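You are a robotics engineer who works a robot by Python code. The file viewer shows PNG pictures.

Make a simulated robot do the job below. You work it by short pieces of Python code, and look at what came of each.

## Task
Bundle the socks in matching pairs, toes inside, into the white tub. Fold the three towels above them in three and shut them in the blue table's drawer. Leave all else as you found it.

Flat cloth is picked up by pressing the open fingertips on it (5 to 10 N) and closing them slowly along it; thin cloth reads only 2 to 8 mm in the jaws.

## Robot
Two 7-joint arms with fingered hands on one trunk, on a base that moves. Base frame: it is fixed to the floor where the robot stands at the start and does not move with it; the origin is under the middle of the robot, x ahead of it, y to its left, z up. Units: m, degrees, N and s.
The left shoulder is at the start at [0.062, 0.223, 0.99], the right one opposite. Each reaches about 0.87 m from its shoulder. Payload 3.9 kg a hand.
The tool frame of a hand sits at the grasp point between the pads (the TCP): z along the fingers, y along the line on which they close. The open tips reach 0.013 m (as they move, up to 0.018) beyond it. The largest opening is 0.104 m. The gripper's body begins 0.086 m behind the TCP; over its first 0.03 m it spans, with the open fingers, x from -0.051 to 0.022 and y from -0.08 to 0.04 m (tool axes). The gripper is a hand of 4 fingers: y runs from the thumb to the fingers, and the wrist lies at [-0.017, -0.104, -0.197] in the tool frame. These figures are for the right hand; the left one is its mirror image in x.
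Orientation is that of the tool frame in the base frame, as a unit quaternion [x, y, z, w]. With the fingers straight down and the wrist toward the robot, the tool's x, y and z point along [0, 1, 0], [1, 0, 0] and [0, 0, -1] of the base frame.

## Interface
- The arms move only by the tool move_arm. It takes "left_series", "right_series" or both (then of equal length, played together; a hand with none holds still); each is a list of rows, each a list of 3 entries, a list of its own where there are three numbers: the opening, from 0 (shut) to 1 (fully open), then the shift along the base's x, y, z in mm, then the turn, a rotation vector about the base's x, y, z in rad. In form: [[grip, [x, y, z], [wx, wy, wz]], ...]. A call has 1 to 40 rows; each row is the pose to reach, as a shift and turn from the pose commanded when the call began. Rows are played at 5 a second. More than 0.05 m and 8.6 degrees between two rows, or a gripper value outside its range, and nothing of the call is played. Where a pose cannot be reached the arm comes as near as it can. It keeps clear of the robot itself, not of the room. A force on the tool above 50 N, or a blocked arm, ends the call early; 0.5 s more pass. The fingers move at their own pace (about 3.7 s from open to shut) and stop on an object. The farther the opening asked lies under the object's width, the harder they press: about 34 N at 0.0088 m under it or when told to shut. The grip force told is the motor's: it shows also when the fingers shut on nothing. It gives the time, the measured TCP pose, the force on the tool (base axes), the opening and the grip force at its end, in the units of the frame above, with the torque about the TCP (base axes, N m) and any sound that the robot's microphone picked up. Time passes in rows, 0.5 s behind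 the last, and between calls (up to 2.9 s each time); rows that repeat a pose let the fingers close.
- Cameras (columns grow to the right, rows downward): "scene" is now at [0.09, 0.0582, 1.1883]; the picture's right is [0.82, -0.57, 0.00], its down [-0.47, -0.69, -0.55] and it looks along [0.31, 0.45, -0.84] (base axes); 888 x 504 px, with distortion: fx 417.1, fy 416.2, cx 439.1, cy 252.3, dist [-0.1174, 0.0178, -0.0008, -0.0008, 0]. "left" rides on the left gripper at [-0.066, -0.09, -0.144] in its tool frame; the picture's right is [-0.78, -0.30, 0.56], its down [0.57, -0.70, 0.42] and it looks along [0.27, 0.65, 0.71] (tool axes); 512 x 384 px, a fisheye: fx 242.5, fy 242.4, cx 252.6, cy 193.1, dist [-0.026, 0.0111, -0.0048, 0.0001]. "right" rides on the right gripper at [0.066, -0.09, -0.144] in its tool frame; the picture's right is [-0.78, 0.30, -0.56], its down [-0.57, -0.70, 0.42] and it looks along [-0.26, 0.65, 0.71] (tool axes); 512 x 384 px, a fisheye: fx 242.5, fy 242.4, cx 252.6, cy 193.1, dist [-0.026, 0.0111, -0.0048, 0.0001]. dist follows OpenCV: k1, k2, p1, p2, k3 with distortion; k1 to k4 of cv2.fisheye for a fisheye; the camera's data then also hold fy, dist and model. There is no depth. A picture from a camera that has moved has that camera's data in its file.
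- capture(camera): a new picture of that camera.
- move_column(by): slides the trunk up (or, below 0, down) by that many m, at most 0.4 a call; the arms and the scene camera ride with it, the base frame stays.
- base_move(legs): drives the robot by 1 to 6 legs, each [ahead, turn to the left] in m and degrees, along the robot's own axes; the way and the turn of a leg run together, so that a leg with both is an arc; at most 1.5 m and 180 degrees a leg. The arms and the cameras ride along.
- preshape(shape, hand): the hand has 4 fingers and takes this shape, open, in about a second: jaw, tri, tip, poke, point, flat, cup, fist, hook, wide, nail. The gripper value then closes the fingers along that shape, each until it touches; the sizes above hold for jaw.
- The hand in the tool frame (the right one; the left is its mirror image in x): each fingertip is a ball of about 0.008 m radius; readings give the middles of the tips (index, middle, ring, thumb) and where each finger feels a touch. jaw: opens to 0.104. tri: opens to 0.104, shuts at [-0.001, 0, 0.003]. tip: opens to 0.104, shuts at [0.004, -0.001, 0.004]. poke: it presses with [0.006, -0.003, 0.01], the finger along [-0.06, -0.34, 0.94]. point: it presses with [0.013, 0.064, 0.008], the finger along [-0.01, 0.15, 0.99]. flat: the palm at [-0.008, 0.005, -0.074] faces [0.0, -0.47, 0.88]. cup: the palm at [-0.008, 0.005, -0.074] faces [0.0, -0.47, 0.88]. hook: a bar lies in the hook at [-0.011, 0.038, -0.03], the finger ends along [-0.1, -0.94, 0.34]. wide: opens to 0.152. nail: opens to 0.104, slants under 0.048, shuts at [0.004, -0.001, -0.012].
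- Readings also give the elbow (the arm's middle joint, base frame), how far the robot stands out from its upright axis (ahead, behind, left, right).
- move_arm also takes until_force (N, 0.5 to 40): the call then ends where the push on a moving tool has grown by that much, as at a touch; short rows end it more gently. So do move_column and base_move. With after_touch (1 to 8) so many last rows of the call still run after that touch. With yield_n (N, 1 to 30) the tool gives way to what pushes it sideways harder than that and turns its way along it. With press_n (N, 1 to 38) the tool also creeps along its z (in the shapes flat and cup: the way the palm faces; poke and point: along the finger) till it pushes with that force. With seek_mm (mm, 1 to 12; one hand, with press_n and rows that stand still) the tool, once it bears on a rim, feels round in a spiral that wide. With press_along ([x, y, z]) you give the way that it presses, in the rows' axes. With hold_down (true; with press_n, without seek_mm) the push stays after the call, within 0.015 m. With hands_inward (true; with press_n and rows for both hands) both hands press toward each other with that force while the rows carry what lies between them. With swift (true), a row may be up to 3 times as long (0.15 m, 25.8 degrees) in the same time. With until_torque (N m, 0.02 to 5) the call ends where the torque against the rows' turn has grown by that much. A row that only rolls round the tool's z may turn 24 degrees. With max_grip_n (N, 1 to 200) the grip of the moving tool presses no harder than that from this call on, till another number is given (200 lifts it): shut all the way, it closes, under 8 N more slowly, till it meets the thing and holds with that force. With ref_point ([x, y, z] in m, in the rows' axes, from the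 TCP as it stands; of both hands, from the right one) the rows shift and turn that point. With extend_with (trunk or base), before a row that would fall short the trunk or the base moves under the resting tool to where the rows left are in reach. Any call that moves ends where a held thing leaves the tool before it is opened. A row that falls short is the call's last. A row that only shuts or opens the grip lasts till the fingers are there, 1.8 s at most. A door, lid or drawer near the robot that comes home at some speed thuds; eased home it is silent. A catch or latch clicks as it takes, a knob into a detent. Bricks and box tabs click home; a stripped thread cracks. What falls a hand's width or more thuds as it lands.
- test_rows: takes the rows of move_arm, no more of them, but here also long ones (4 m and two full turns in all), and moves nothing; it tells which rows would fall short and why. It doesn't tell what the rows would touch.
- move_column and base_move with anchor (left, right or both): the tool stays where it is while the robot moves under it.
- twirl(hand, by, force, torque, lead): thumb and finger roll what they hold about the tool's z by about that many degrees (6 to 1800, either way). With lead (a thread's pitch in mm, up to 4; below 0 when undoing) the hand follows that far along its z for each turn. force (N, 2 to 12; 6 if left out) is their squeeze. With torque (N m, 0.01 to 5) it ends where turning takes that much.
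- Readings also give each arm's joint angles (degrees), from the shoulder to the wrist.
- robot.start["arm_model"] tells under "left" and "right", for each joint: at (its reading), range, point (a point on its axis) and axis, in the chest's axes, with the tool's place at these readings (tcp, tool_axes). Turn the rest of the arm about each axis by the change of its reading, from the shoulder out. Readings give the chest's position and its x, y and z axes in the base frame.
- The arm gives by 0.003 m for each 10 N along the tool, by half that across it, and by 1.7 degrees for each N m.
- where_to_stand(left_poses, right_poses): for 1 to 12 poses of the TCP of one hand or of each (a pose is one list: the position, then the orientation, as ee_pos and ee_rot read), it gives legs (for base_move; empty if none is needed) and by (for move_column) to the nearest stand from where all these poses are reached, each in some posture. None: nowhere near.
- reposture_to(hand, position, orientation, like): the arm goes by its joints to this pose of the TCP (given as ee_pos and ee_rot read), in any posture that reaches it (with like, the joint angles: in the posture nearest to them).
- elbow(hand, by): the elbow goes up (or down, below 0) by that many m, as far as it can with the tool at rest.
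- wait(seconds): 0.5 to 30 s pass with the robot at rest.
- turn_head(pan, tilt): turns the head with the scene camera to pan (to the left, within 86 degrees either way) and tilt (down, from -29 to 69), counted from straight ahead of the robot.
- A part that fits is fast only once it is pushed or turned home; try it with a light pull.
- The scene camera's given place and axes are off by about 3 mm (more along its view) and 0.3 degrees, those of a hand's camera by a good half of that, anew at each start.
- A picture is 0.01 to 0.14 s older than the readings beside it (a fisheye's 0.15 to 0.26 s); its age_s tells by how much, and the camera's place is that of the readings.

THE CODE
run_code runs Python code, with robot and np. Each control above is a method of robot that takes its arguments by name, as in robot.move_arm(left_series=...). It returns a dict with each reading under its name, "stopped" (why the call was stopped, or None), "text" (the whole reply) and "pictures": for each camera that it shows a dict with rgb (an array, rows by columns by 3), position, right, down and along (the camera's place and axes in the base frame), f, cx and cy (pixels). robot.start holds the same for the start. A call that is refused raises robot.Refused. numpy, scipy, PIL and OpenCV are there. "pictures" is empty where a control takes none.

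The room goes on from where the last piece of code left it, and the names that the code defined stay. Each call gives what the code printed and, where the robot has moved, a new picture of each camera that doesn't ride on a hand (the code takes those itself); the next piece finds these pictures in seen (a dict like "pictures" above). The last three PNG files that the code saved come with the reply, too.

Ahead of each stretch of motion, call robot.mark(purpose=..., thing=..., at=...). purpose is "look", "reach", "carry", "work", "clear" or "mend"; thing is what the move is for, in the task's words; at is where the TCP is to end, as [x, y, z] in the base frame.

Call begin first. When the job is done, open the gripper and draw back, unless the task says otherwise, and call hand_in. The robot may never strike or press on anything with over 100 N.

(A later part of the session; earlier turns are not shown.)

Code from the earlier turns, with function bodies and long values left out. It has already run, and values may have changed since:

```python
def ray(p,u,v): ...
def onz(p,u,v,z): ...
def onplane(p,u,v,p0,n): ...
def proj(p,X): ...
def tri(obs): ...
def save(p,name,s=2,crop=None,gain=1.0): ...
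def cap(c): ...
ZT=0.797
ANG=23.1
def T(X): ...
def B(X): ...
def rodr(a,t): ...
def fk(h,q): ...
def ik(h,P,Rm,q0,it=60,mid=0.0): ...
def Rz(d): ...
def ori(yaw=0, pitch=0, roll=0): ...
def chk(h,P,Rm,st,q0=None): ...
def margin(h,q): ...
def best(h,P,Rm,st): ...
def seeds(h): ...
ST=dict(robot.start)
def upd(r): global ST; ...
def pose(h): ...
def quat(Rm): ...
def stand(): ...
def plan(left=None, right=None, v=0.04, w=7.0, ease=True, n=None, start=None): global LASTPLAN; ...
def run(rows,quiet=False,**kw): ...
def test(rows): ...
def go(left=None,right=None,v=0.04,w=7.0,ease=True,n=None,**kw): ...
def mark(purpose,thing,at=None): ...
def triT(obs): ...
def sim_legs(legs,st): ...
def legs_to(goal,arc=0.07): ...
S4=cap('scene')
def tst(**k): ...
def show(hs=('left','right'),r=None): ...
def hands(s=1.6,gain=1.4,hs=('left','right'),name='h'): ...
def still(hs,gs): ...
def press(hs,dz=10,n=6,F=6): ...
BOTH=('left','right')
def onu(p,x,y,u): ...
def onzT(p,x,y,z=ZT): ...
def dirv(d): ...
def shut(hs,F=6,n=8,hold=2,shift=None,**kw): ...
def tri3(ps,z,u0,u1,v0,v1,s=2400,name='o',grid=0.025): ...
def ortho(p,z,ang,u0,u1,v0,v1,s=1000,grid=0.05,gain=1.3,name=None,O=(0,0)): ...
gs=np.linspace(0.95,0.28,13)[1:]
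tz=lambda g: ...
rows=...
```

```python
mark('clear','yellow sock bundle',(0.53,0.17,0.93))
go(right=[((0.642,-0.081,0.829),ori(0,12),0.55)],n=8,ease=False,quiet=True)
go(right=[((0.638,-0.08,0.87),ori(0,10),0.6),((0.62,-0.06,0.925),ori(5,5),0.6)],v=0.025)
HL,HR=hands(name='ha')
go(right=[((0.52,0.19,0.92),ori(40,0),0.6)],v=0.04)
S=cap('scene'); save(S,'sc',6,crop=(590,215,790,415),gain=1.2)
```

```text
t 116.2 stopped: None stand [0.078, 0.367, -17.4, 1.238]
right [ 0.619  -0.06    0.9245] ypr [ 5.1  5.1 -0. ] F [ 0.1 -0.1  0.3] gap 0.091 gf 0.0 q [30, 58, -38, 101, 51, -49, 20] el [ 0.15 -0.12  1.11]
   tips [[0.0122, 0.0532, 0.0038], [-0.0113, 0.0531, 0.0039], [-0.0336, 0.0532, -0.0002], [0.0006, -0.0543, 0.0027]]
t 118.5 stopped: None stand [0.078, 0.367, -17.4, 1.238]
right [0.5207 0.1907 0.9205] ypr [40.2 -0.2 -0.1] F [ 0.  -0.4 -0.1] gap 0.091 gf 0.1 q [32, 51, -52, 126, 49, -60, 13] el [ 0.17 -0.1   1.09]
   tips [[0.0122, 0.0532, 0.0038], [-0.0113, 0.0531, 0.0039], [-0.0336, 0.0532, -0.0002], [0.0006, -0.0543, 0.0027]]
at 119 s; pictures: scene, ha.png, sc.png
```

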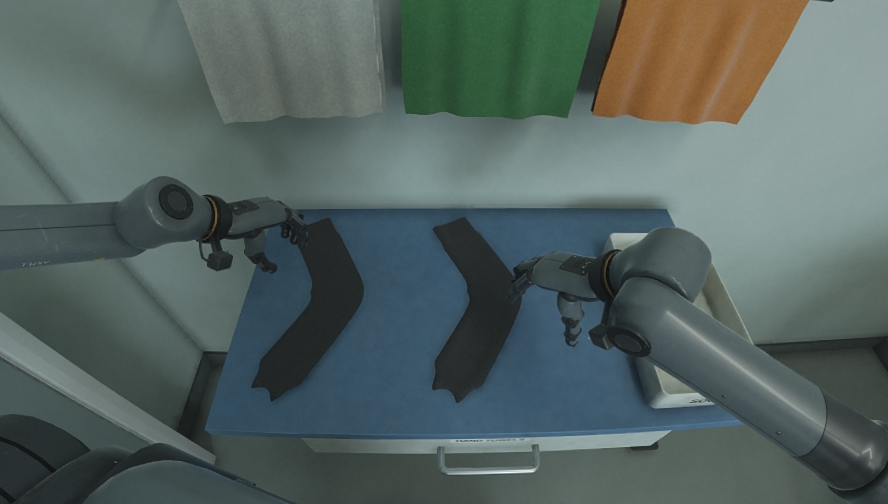

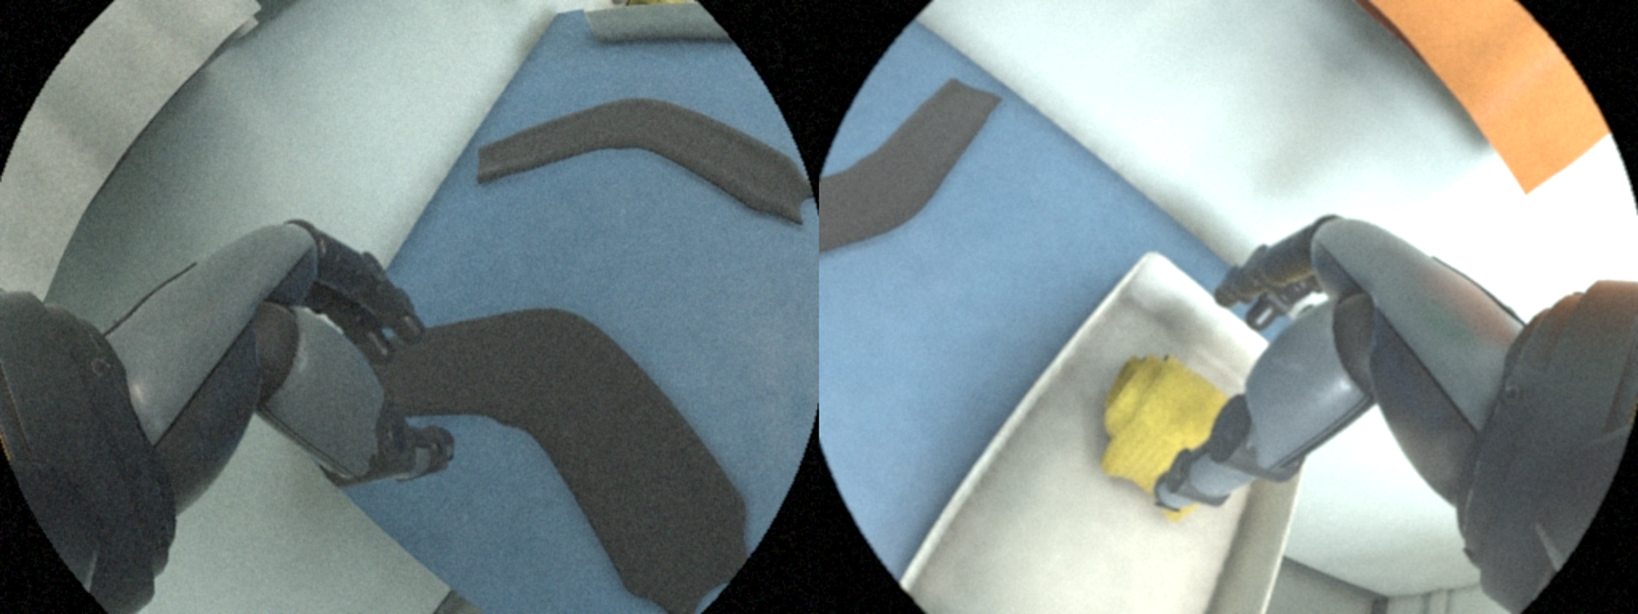

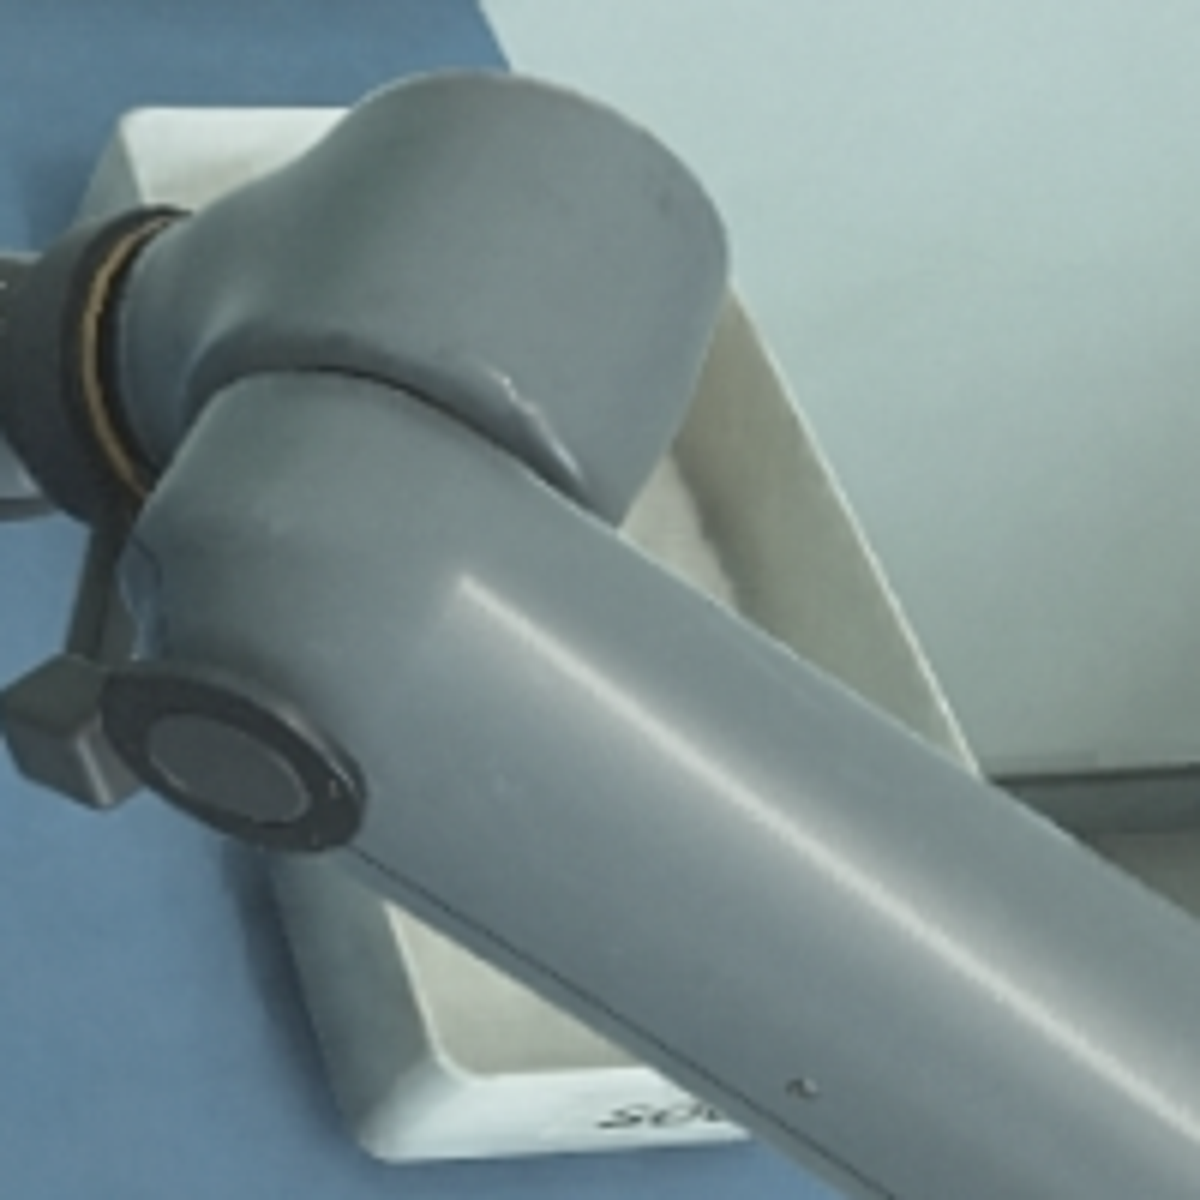

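```python
oL=ori(-55,0,0); oR=ori(55)
tst(left=[((0.78,0.61,0.88),oL),((0.795,0.61,0.812),),((0.785,0.55,0.94),),((0.785,0.28,0.93),),((0.795,0.305,0.82),)],
    right=[((0.483,0.58,0.89),oR),((0.483,0.613,0.812),),((0.48,0.55,0.94),),((0.48,0.28,0.93),),((0.483,0.31,0.82),)])
print(best('right',(0.483,0.613,0.812),oR,stand()),best('left',(0.795,0.61,0.812),oL,stand()))
ortho(S,ZT+0.003,ANG,0.38,0.9,0.15,0.72,2000,name='o',gain=1.8,grid=0.025);
```

```text
31 ['every row is in reach']
(np.float64(9.8), array([ 57., -13., -92.,  71.,  32., -47.,  40.]), array([0.32, 0.19, 1.07])) (np.float64(50.0), array([ 24.,  47., -11.,  65.,  76., -61., -50.]), array([0.4 , 0.71, 1.07]))
at 119 s; pictures: scene, o.png
```

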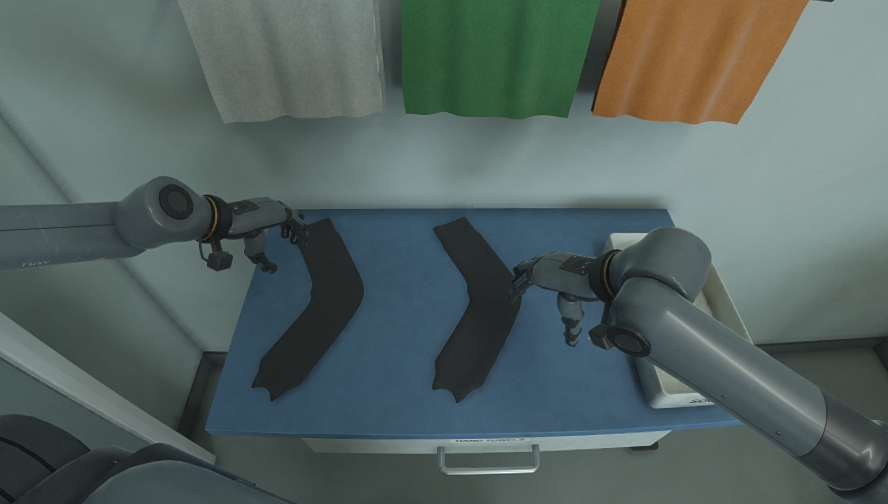

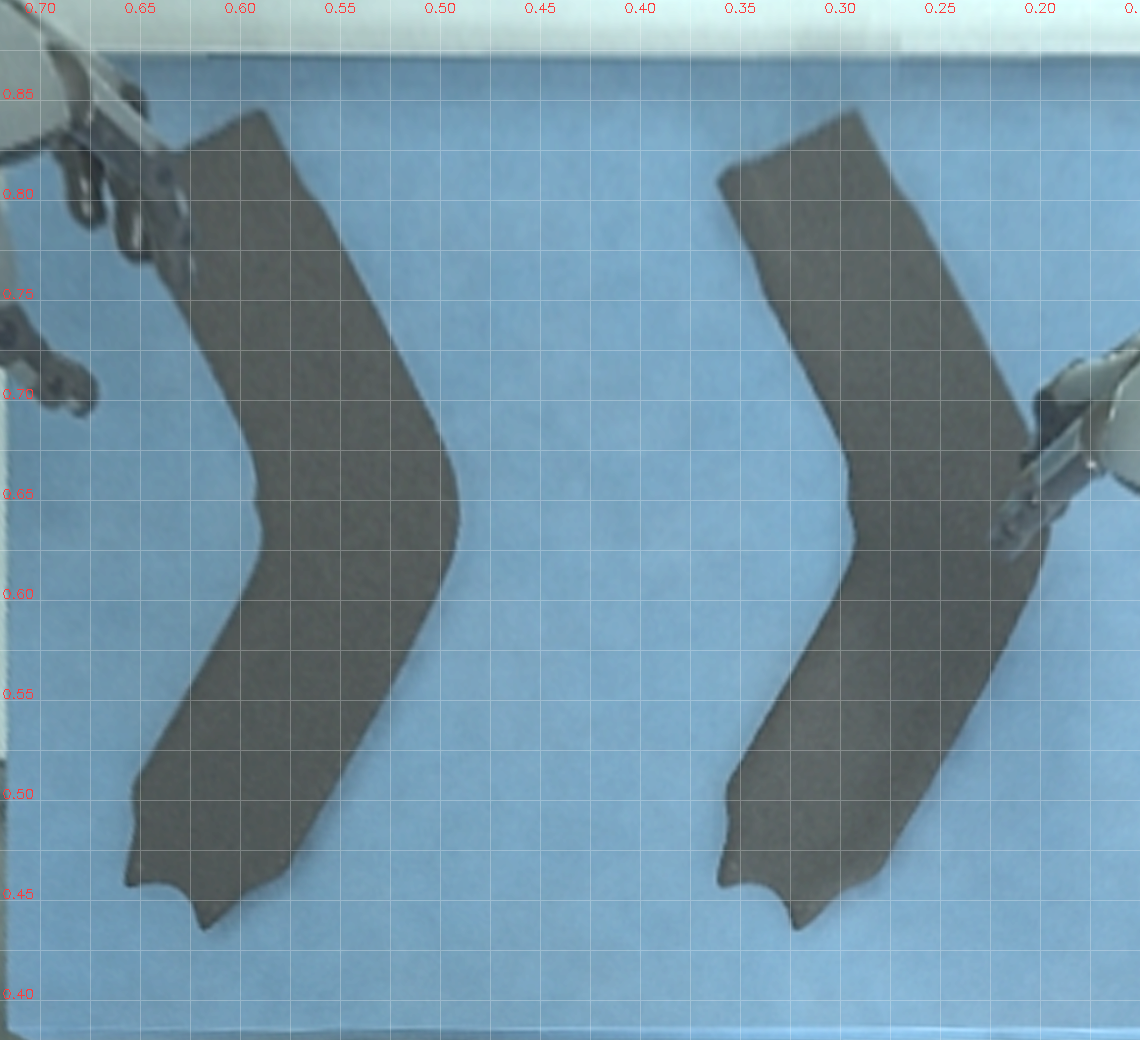

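```python
mark('reach','dark sock',(0.795,0.607,0.815))
go(left=[((0.77,0.607,0.88),oL,0.42),((0.795,0.607,0.832),oL,0.42)],right=[((0.485,0.56,0.895),oR,0.30),((0.483,0.611,0.83),oR,0.29)])
press(BOTH,12,6)
if min(T(ST[h+'_contact_force'])[2] for h in BOTH)>3:
    shut(BOTH,max_grip_n=18)
HL,HR=hands(gain=1.7)
```

```text
t 121.8 stopped: None stand [0.078, 0.367, -17.4, 1.239]
left [0.7949 0.6068 0.8315] ypr [-55.1   0.2   0.1] F [0.2 0.1 0.3] gap 0.0442 gf 0.0 q [32, 61, -43, 46, -62, 50, 106] el [0.42 0.73 1.13]
   tips [[-0.0089, 0.0295, 0.004], [0.0111, 0.0294, 0.0037], [0.0314, 0.0288, 0.0009], [0.0005, -0.0299, 0.0032]]
right [0.4827 0.6104 0.8304] ypr [54.8 -0.1 -0.1] F [-0.3 -0.2  0.3] gap 0.0445 gf 0.1 q [63, -12, -94, 75, 35, -47, 45] el [0.34 0.19 1.1 ]
   tips [[0.009, 0.0297, 0.0037], [-0.0107, 0.0304, 0.004], [-0.0308, 0.0303, -0.0003], [0.0004, -0.0315, 0.0026]]
t 123.5 stopped: None stand [0.078, 0.367, -17.4, 1.239]
left [0.7959 0.6063 0.8162] ypr [-54.9   0.5   0.2] F [1.1 0.4 6.8] gap 0.0416 gf 0.0 q [32, 58, -43, 42, -61, 50, 103] el [0.42 0.72 1.12]
   tips [[-0.0083, 0.0288, 0.0036], [0.0114, 0.0293, 0.0036], [0.0314, 0.0288, 0.0009], [0.0005, -0.0299, 0.0032]]
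right [0.4822 0.6109 0.811 ] ypr [54.8  0.4 -0.1] F [ 0.1 -0.3  6.4] gap 0.0447 gf 0.1 q [61, -13, -95, 72, 33, -44, 45] el [0.33 0.19 1.09]
   tips [[0.009, 0.0297, 0.0037], [-0.0107, 0.0304, 0.004], [-0.0308, 0.0303, -0.0003], [0.0004, -0.0315, 0.0026]]
  | left_mean force: [0.46, 0.47, 5.3]
  | right_mean force: [0.5, -0.22, 4.65]
t 128.2 stopped: None stand [0.078, 0.367, -17.4, 1.239]
left [0.7955 0.6058 0.8147] ypr [-54.9   0.5   0.1] F [-0.7 -0.7  6.3] gap 0.0057 gf 18.2 q [32, 58, -43, 42, -61, 50, 103] el [0.42 0.72 1.12]
   tips [[-0.0083, 0.0098, 0.0029], [0.011, 0.0084, 0.0023], [0.0298, 0.0056, -0.0003], [-0.0006, -0.0037, 0.0005]]
right [0.4822 0.611  0.8104] ypr [54.8  0.3  0. ] F [0.8 0.6 5.7] gap 0.0081 gf 17.7 q [61, -13, -95, 71, 33, -44, 44] el [0.33 0.19 1.09]
   tips [[0.0083, 0.0098, 0.0024], [-0.0108, 0.0097, 0.0034], [-0.0297, 0.0069, 0.0005], [0.0009, -0.0061, 0.0012]]
  | left_mean force: [0.56, -0.14, 5.67]
  | right_mean force: [0.53, 0.37, 5.82]
at 128 s; pictures: scene, h.png
```

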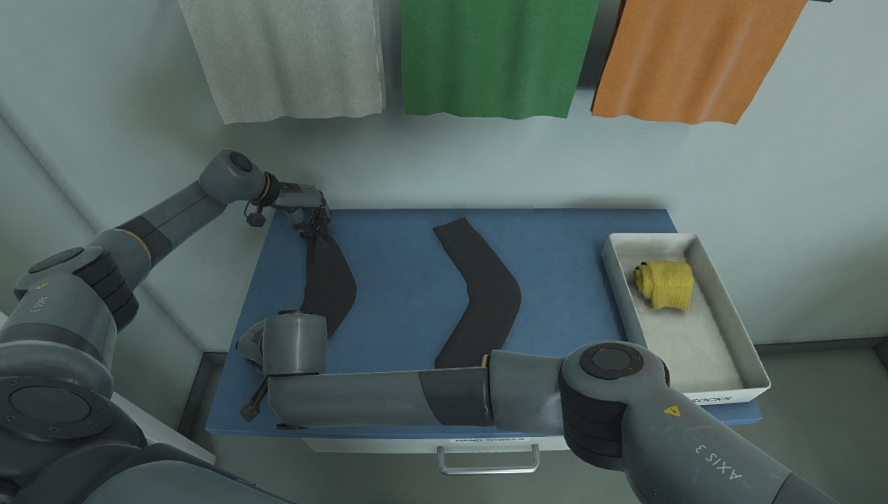

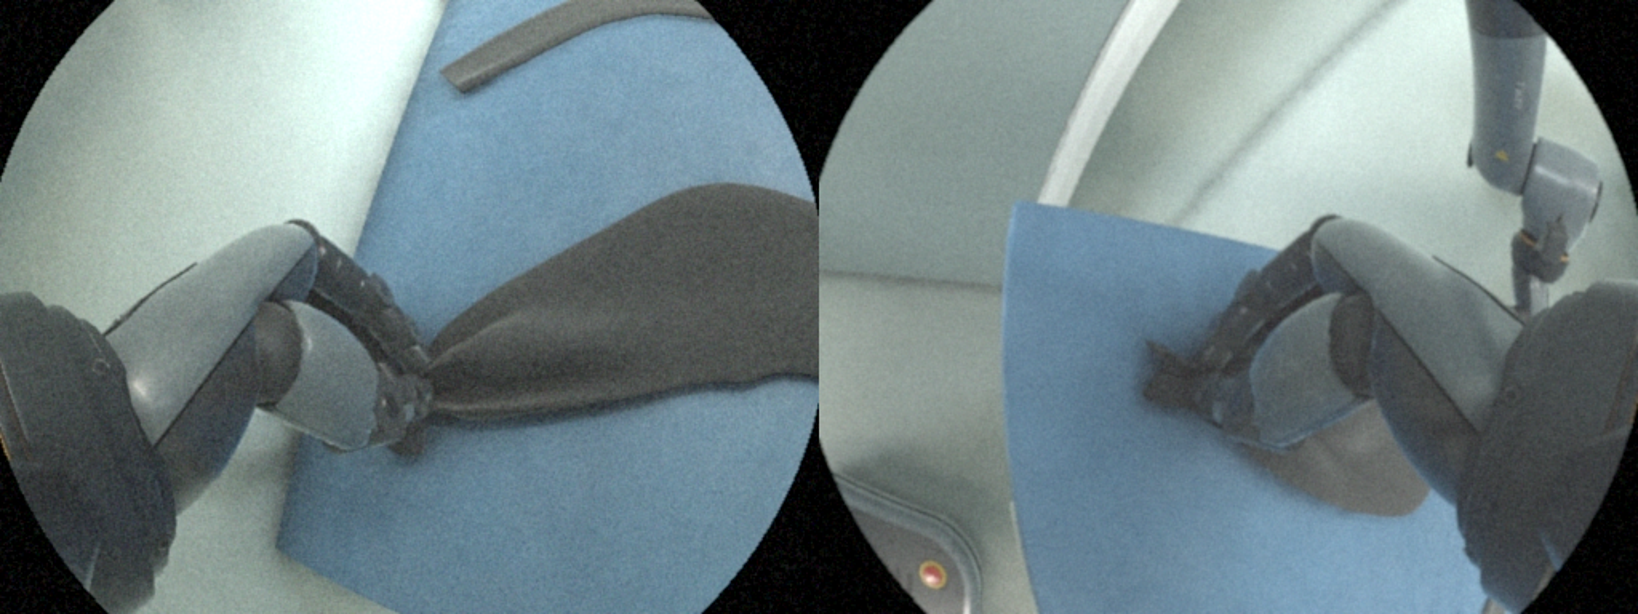

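```python
mark('carry','dark sock',(0.795,0.31,0.822))
rows=plan(left=[((0.793,0.60,0.88),),((0.787,0.53,0.94),),((0.787,0.31,0.94),),((0.788,0.262,0.905),),((0.792,0.28,0.86),),((0.795,0.308,0.822),)],
          right=[((0.483,0.604,0.876),),((0.481,0.534,0.936),),((0.481,0.314,0.936),),((0.481,0.266,0.90),),((0.482,0.285,0.855),),((0.482,0.313,0.817),)],v=0.024)
t=robot.test_rows(**rows)['text']; print(t.split('\n')[0])
if t.startswith('every row'):
    run(rows); HL,HR=hands(gain=1.7)
```

```text
every row is in reach
t 133.7 stopped: None stand [0.078, 0.367, -17.4, 1.24]
left [0.7944 0.308  0.8187] ypr [-54.9   0.4   0.2] F [ 0.3 -0.6  2.6] gap 0.0047 gf 18.1 q [52, 37, -58, 43, -85, 38, 141] el [0.48 0.59 1.11]
   tips [[-0.0083, 0.0091, 0.0027], [0.0107, 0.0082, 0.0018], [0.03, 0.0049, -0.0001], [-0.0006, -0.0037, 0.0005]]
right [0.4819 0.3121 0.8147] ypr [54.8  0.  -0.1] F [ 0.5 -0.4  0.9] gap 0.0078 gf 18.2 q [58, 42, -96, 114, 33, -34, 35] el [ 0.28 -0.07  1.14]
   tips [[0.0083, 0.0098, 0.0024], [-0.0108, 0.0097, 0.0034], [-0.0297, 0.0069, 0.0005], [0.0009, -0.0061, 0.0012]]
at 134 s; pictures: scene, h.png
```

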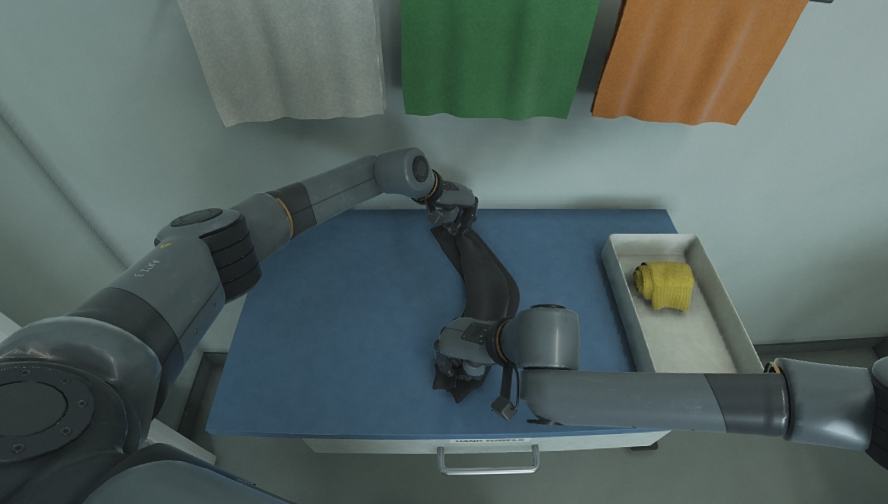

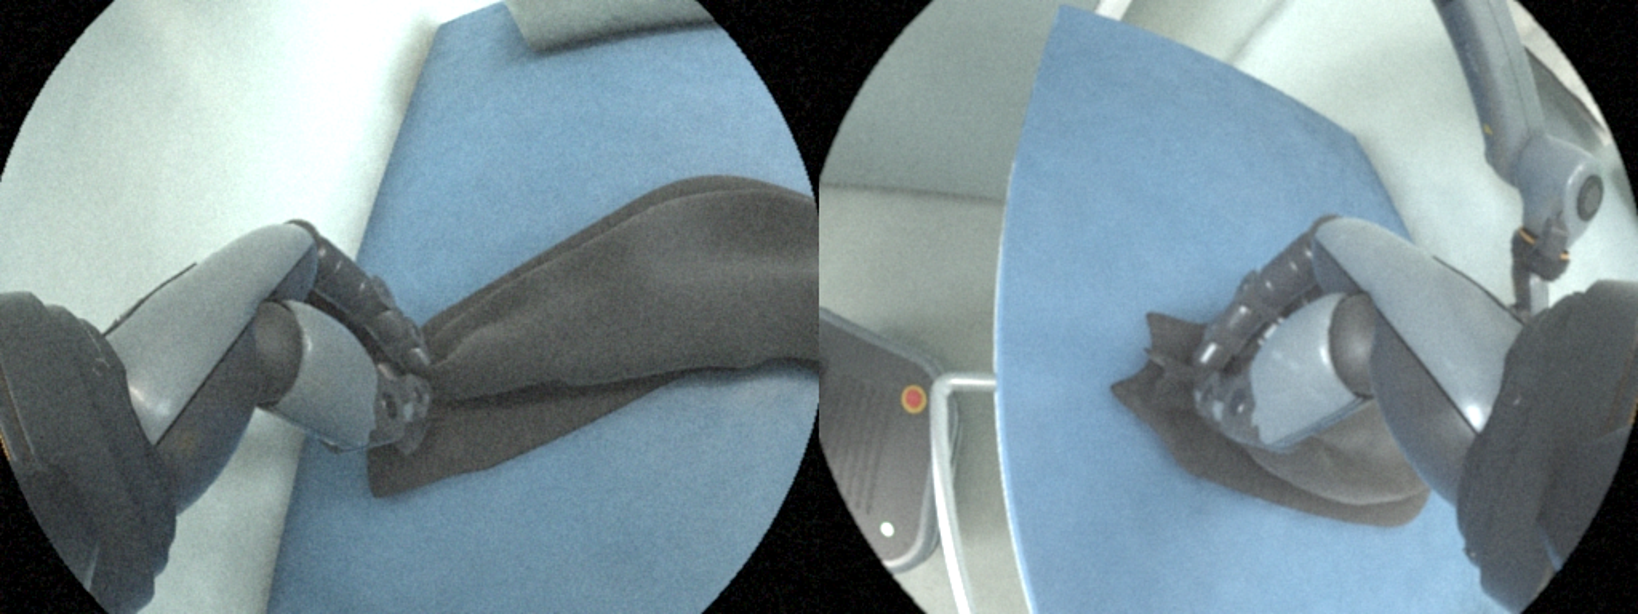

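```python
mark('clear','dark sock',(0.62,0.42,0.92))
rows={'left_series':[[g,[0,0,1],[0,0,0]] for g in [0.08,0.16,0.24,0.32,0.40,0.42]],'right_series':[[g*0.69,[0,0,1],[0,0,0]] for g in [0.08,0.16,0.24,0.32,0.40,0.42]]}
run(rows,quiet=True)
go(left=[((0.785,0.315,0.865),),((0.66,0.46,0.92),ori(-45))],right=[((0.483,0.30,0.865),),((0.50,0.09,0.92),ori(25))])
S=cap('scene'); ortho(S,ZT+0.005,ANG,0.38,0.9,0.12,0.45,2000,name='o',gain=2.0,grid=0.025)
print(best('left',(0.50,0.34,0.90),ori(-27),stand()))
```

```text
t 139.4 stopped: None stand [0.078, 0.367, -17.4, 1.239]
left [0.6603 0.4598 0.9192] ypr [-45.1  -0.    0.2] F [0.2 0.  0.1] gap 0.0437 gf 0.0 q [11, 67, -18, 103, -109, 52, 172] el [0.35 0.79 1.13]
   tips [[-0.0086, 0.0303, 0.0041], [0.0109, 0.0296, 0.004], [0.0321, 0.0297, 0.0], [-0.0002, -0.0314, 0.0024]]
right [0.5008 0.0905 0.9195] ypr [25.1 -0.   0.4] F [ 0.1 -0.3  0.1] gap 0.0434 gf 0.1 q [61, 81, -89, 131, 43, -32, 44] el [ 0.15 -0.16  1.25]
   tips [[0.0087, 0.0288, 0.0039], [-0.0112, 0.0299, 0.0041], [-0.031, 0.0299, 0.0], [0.0006, -0.0302, 0.003]]
(np.float64(15.8), array([ -7.,  26., -41., 136.,  -7., -83.,  37.]), array([0.23, 0.67, 0.97]))
at 139 s; pictures: scene, o.png
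```

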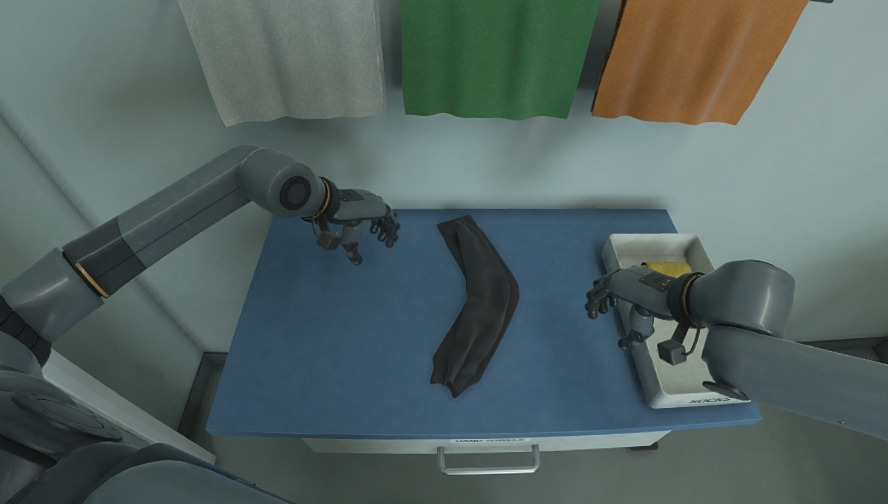

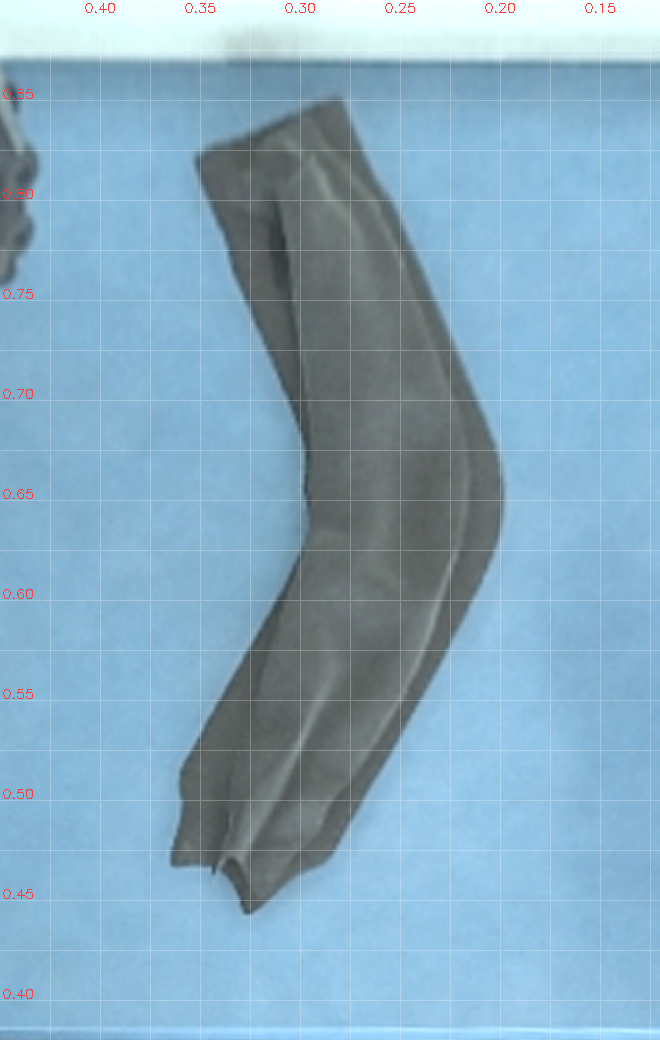

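```python
def tofr(P):
    st=stand(); return Rz(st[2])@P+[st[0],st[1],st[3]]
def jpath(h,q1):
    q0=np.array(ST[h+'_joint angles']); out=[]
    for f in np.linspace(0,1,9):
        p,Rm,pts,_=fk(h,q0+(q1-q0)*f); out.append((tofr(p).round(2).tolist(),tofr(pts[5]).round(2).tolist()))
    return out
Pg=np.array((0.515,0.345,0.90))
q,e,el=chk('left',Pg,ori(-27),stand(),[0,50,-35,133,10,-75,40]); print(q,e)
for x in jpath('left',q): print(x)
```

```text
[ -0.  37. -43. 136.   1. -81.  46.] 0.0002
([0.66, 0.46, 0.92], [0.6, 0.55, 1.12])
([0.64, 0.37, 0.96], [0.57, 0.52, 1.11])
([0.62, 0.31, 1.01], [0.55, 0.5, 1.1])
([0.63, 0.28, 1.06], [0.52, 0.48, 1.1])
([0.64, 0.29, 1.08], [0.5, 0.46, 1.1])
([0.65, 0.3, 1.07], [0.49, 0.45, 1.1])
([0.64, 0.32, 1.02], [0.47, 0.43, 1.1])
([0.59, 0.33, 0.95], [0.45, 0.42, 1.1])
([0.51, 0.34, 0.9], [0.43, 0.4, 1.1])
at 139 s; pictures: none, as the robot has not moved
```

```python
mark('reach','dark socks, toes',(0.485,0.317,0.815))
upd(robot.reposture_to(hand='left',position=B(Pg).tolist(),orientation=quat(ori(-27)),like=q.tolist())); show(['left'])
d=dirv(-27)
go(left=[((0.487,0.318,0.86),ori(-27),0.36),((0.485,0.317,0.833),ori(-27),0.36)],v=0.025)
press(['left'],12,5,7)
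shut(['left'],7,shift=0.012*d,max_grip_n=18)
mark('work','dark socks, toes',(0.60,0.262,0.83))
p0=pose('left')[0]
go(left=[(p0+0.008*d+[0,0,0.035],ori(-27,-5)),(p0+0.04*d+[0,0,0.065],ori(-27,-15))],v=0.015,w=5)
HL,HR=hands(gain=1.8)
```

```text
t 142.9 stopped: None stand [0.078, 0.367, -17.4, 1.239]
left [0.515  0.345  0.8993] ypr [-26.7   0.1   0.1] F [ 0.3 -0.   0. ] gap 0.0437 gf 0.0 q [0, 38, -43, 136, 1, -81, 47] el [0.28 0.71 1.  ]
   tips [[-0.0086, 0.0303, 0.0041], [0.0109, 0.0296, 0.004], [0.0321, 0.0297, 0.0], [-0.0002, -0.0314, 0.0024]]
t 144.5 stopped: None stand [0.078, 0.367, -17.4, 1.239]
left [0.4852 0.317  0.8331] ypr [-27.3   0.1   0.1] F [ 0.3 -0.   0. ] gap 0.039 gf 0.2 q [-3, 34, -52, 127, -10, -73, 52] el [0.26 0.69 0.98]
   tips [[-0.0097, 0.0262, 0.0037], [0.0109, 0.0269, 0.0031], [0.0322, 0.0274, 0.0004], [-0.0001, -0.0279, 0.0026]]
t 145.6 stopped: None stand [0.078, 0.367, -17.4, 1.239]
left [0.4859 0.3164 0.8161] ypr [-27.2   0.4  -0.1] F [1.4 0.9 7.4] gap 0.039 gf 0.0 q [-3, 34, -52, 124, -12, -70, 52] el [0.25 0.69 0.98]
   tips [[-0.0097, 0.0262, 0.0037], [0.011, 0.0261, 0.0035], [0.0322, 0.0274, 0.0004], [-0.0001, -0.0279, 0.0026]]
  | left_mean force: [0.85, 0.86, 5.38]
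  | right_mean force: [-0.03, -0.14, 0.02]
t 148.0 stopped: None stand [0.078, 0.367, -17.4, 1.239]
left [0.495  0.3113 0.815 ] ypr [-27.3   0.1  -0.1] F [-1.3  0.8  8. ] gap 0.0104 gf 18.0 q [-2, 33, -52, 122, -10, -70, 52] el [0.26 0.69 0.98]
   tips [[-0.0079, 0.0103, 0.0032], [0.0108, 0.0111, 0.0017], [0.0301, 0.0064, 0.0002], [-0.0004, -0.0058, 0.0001]]
  | left_mean force: [-1.4, 0.01, 7.87]
  | right_mean force: [0.02, -0.14, 0.05]
t 150.0 stopped: None stand [0.078, 0.367, -17.4, 1.239]
left [0.5311 0.2932 0.8766] ypr [-26.9 -15.1  -0. ] F [0.1 0.2 0.2] gap 0.0026 gf 18.2 q [15, 24, -43, 120, 14, -95, 44] el [0.34 0.62 0.98]
   tips [[-0.0087, 0.0091, 0.0041], [0.0115, 0.0098, 0.004], [0.0301, 0.0031, 0.0006], [-0.0001, -0.0061, 0.0023]]
at 150 s; pictures: scene, h.png
```

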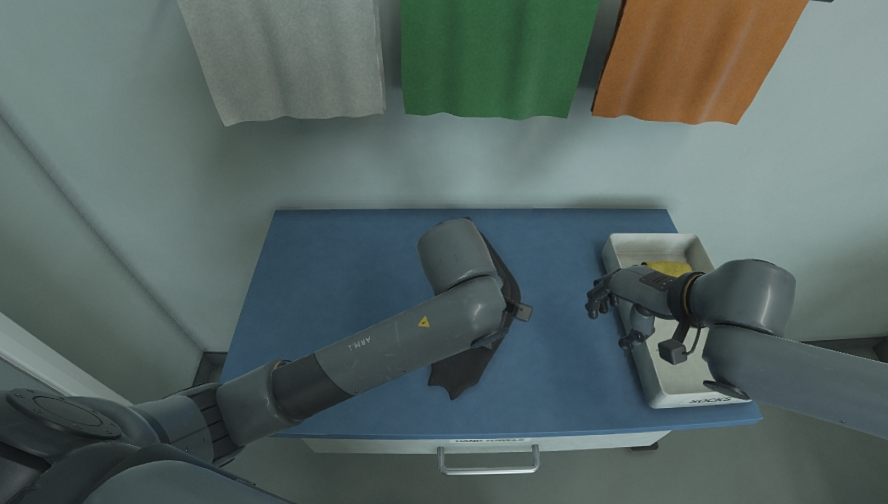

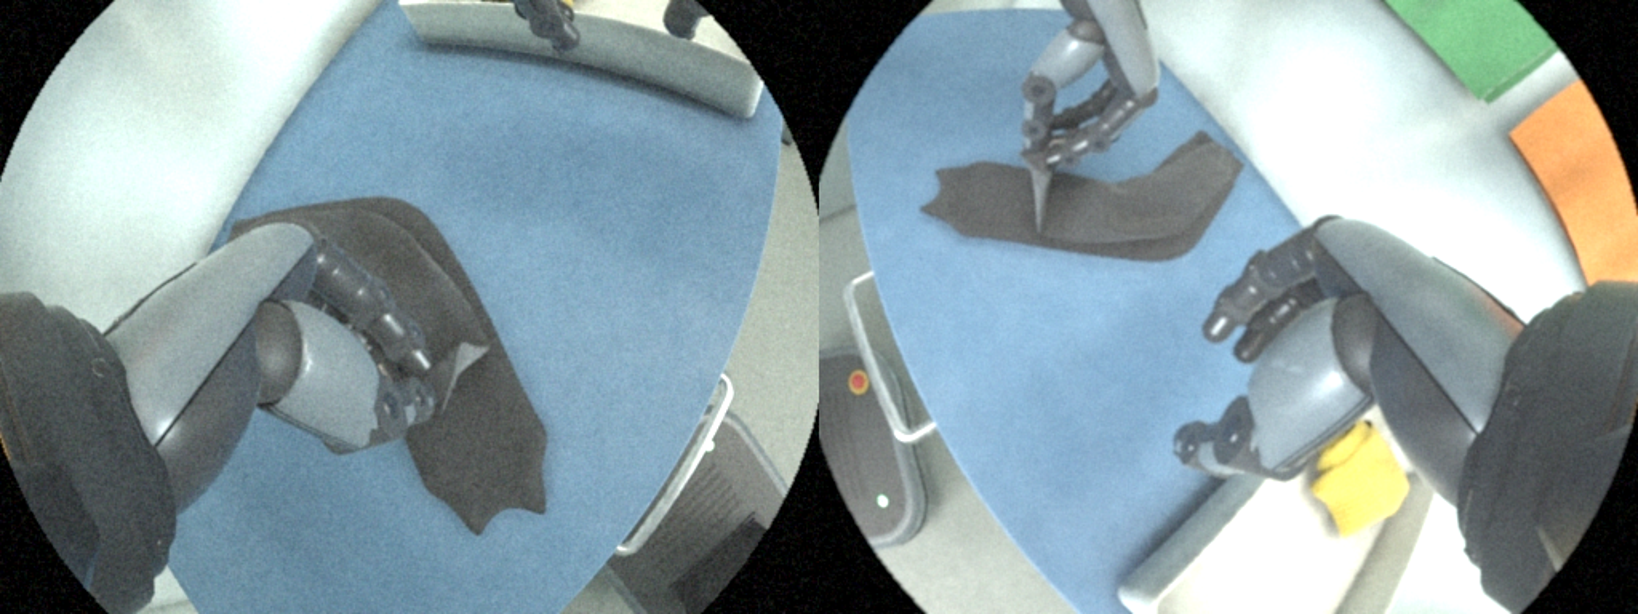

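```python
go(left=[(p0+0.085*d+[0,0,0.05],ori(-27,-25)),(p0+0.115*d+[0,0,0.014],ori(-27,-30))],v=0.015,w=5)
p1=pose('left')[0]
go(left=[(p1+[0,0,0.004],None,0.26)],n=6,ease=False,quiet=True)
mark('mend','dark socks, lower toe',(0.483,0.318,0.812))
go(left=[(p1+0.01*d+[0,0,0.04],ori(-27,-25),0.32),((0.52,0.30,0.885),ori(-27,-5),0.38),((0.485,0.317,0.86),ori(-27,0),0.40)],v=0.025)
HL,HR=hands(gain=1.8)
tri3([HL,HR],ZT+0.003,0.4,0.7,0.17,0.42,2600)
```

```text
t 152.1 stopped: None stand [0.078, 0.367, -17.4, 1.239]
left [0.5969 0.259  0.829 ] ypr [-27.1 -30.2  -0.2] F [0.2 0.1 0.4] gap 0.0018 gf 18.0 q [32, 15, -39, 87, 28, -95, 37] el [0.4  0.54 1.01]
   tips [[-0.0067, 0.0089, 0.0044], [0.0114, 0.0085, 0.0047], [0.0295, 0.002, 0.0005], [-0.0001, -0.0071, 0.0013]]
t 157.2 stopped: None stand [0.078, 0.367, -17.4, 1.238]
left [0.4842 0.3176 0.8605] ypr [-27.2   0.2   0.1] F [ 0.1 -0.  -0.3] gap 0.0398 gf 0.0 q [-2, 34, -51, 131, -9, -78, 50] el [0.26 0.69 0.99]
   tips [[-0.0084, 0.0281, 0.0044], [0.0116, 0.0278, 0.004], [0.0318, 0.0278, 0.0003], [0.0, -0.029, 0.0027]]
at 157 s; pictures: scene, h.png, o.png
```

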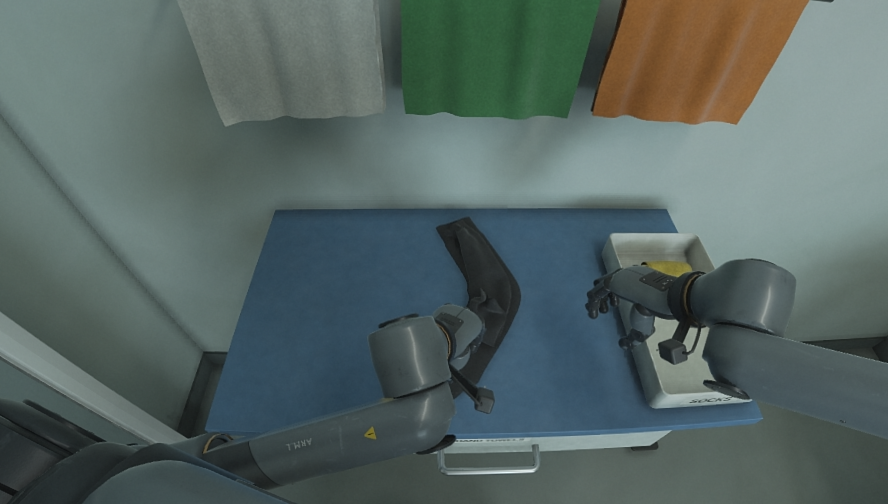

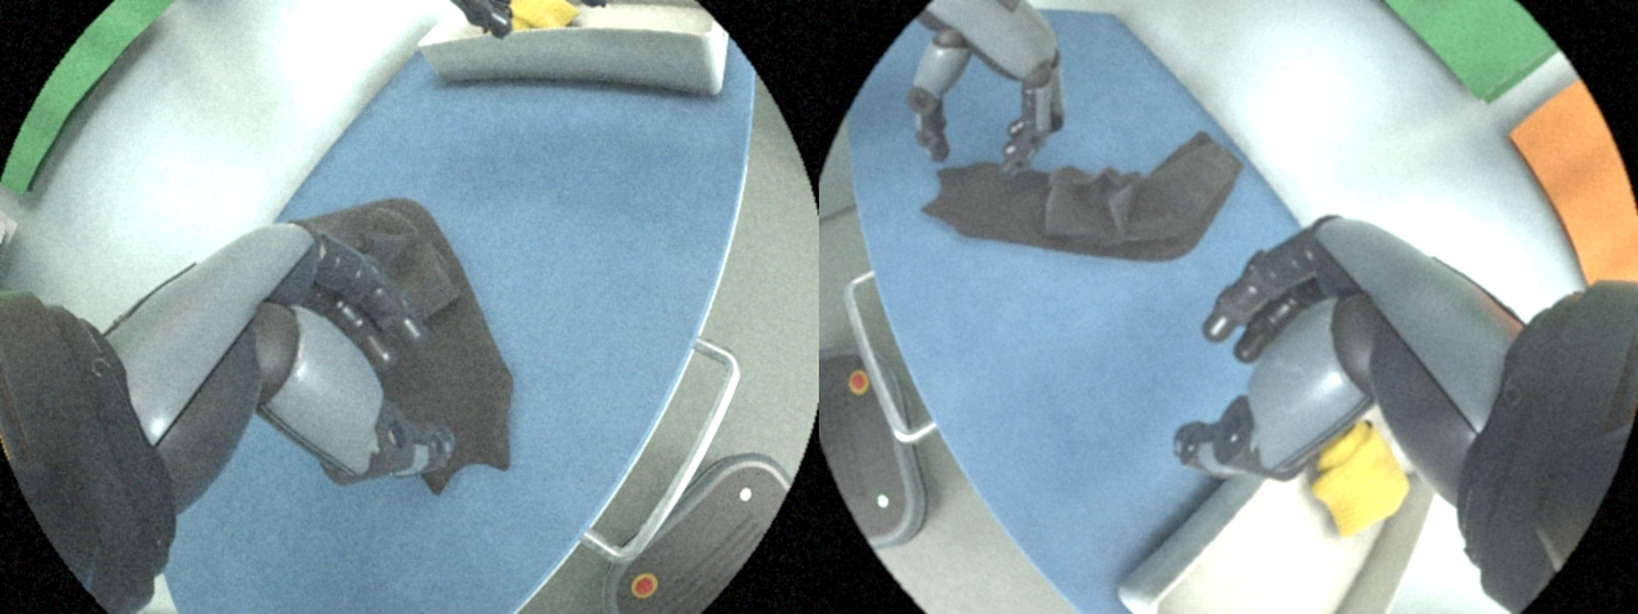

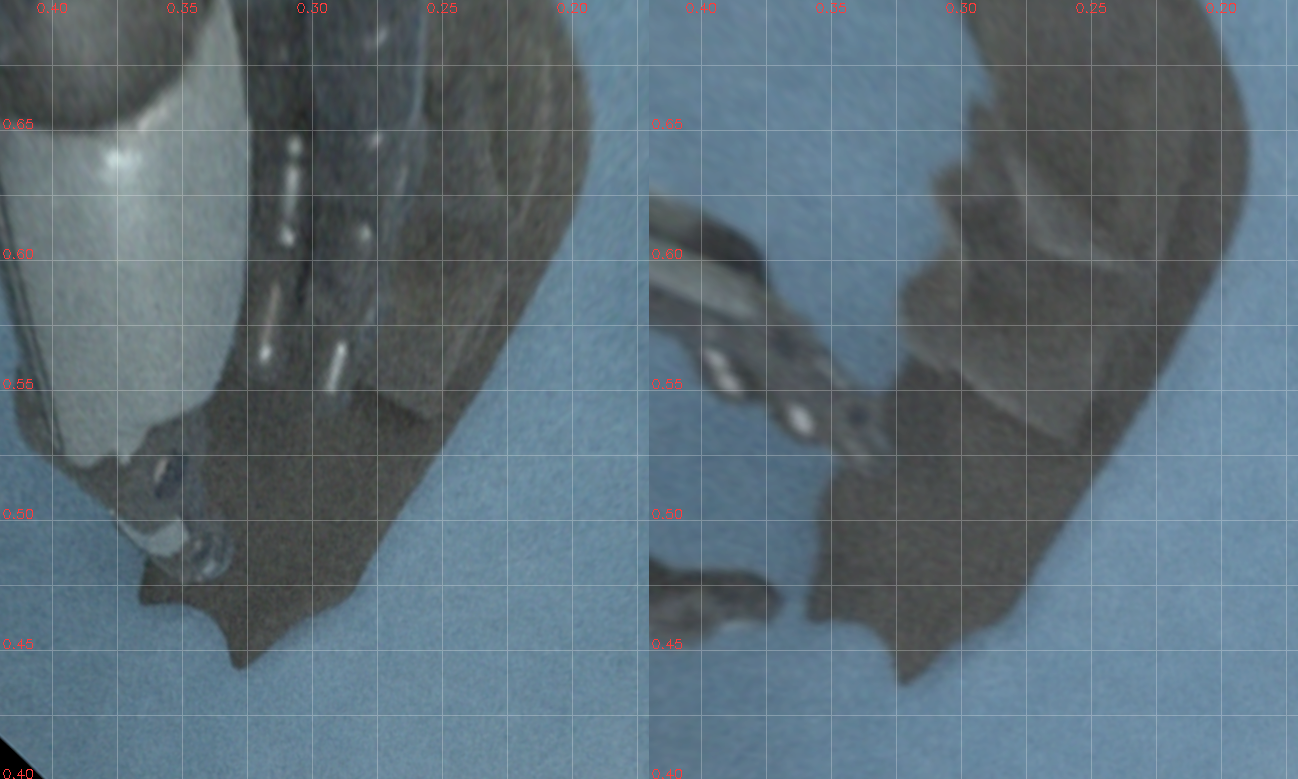

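```python
go(left=[((0.488,0.317,0.828),ori(-27),0.38)],v=0.02)
press(['left'],12,5,7)
shut(['left'],7,shift=0.012*d,max_grip_n=18)
mark('work','dark socks, lower toe',(0.60,0.258,0.835))
p0=pose('left')[0]
go(left=[(p0+0.008*d+[0,0,0.032],ori(-27,-5)),(p0+0.04*d+[0,0,0.06],ori(-27,-15)),(p0+0.08*d+[0,0,0.05],ori(-27,-27)),(p0+0.105*d+[0,0,0.024],ori(-27,-33))],v=0.015,w=5)
HL,HR=hands(gain=1.8)
```

```text
t 158.5 stopped: None stand [0.078, 0.367, -17.4, 1.238]
left [0.4889 0.3169 0.8285] ypr [-26.7   0.1   0.1] F [0.2 0.  0.2] gap 0.0398 gf 0.0 q [-3, 33, -51, 126, -10, -73, 52] el [0.26 0.69 0.98]
   tips [[-0.0084, 0.0281, 0.0044], [0.0116, 0.0278, 0.004], [0.0318, 0.0278, 0.0003], [0.0, -0.029, 0.0027]]
t 159.6 stopped: None stand [0.078, 0.367, -17.4, 1.238]
left [0.4898 0.3165 0.8136] ypr [-26.7   0.6   0. ] F [0.7 0.6 8.7] gap 0.0403 gf 0.2 q [-3, 33, -52, 123, -12, -70, 52] el [0.25 0.69 0.98]
   tips [[-0.0084, 0.0281, 0.0044], [0.0116, 0.0278, 0.004], [0.0318, 0.0278, 0.0003], [0.0, -0.029, 0.0027]]
  | left_mean force: [0.76, 1.09, 9.24]
  | right_mean force: [0.06, -0.28, 0.11]
t 162.1 stopped: None stand [0.078, 0.367, -17.4, 1.238]
left [0.4994 0.3107 0.8129] ypr [-26.8   0.2   0. ] F [-0.7  1.1  7.2] gap 0.0088 gf 17.9 q [-1, 32, -51, 122, -10, -70, 52] el [0.26 0.68 0.98]
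   tips [[-0.0079, 0.01, 0.0027], [0.011, 0.0098, 0.0031], [0.0296, 0.0071, 0.001], [-0.0014, -0.0049, 0.0001]]
  | left_mean force: [-1.31, 0.43, 7.59]
  | right_mean force: [0.13, -0.19, 0.1]
t 165.2 stopped: None stand [0.078, 0.367, -17.4, 1.238]
left [0.5933 0.2646 0.8335] ypr [-27.  -33.3   0.1] F [0.2 0.2 0.2] gap 0.0021 gf 17.9 q [32, 15, -38, 86, 30, -98, 36] el [0.4  0.54 1.01]
   tips [[-0.0084, 0.0102, 0.0036], [0.0112, 0.0081, 0.0031], [0.0298, 0.0048, 0.0014], [-0.0004, -0.0047, 0.0009]]
at 166 s; pictures: scene, h.png
```

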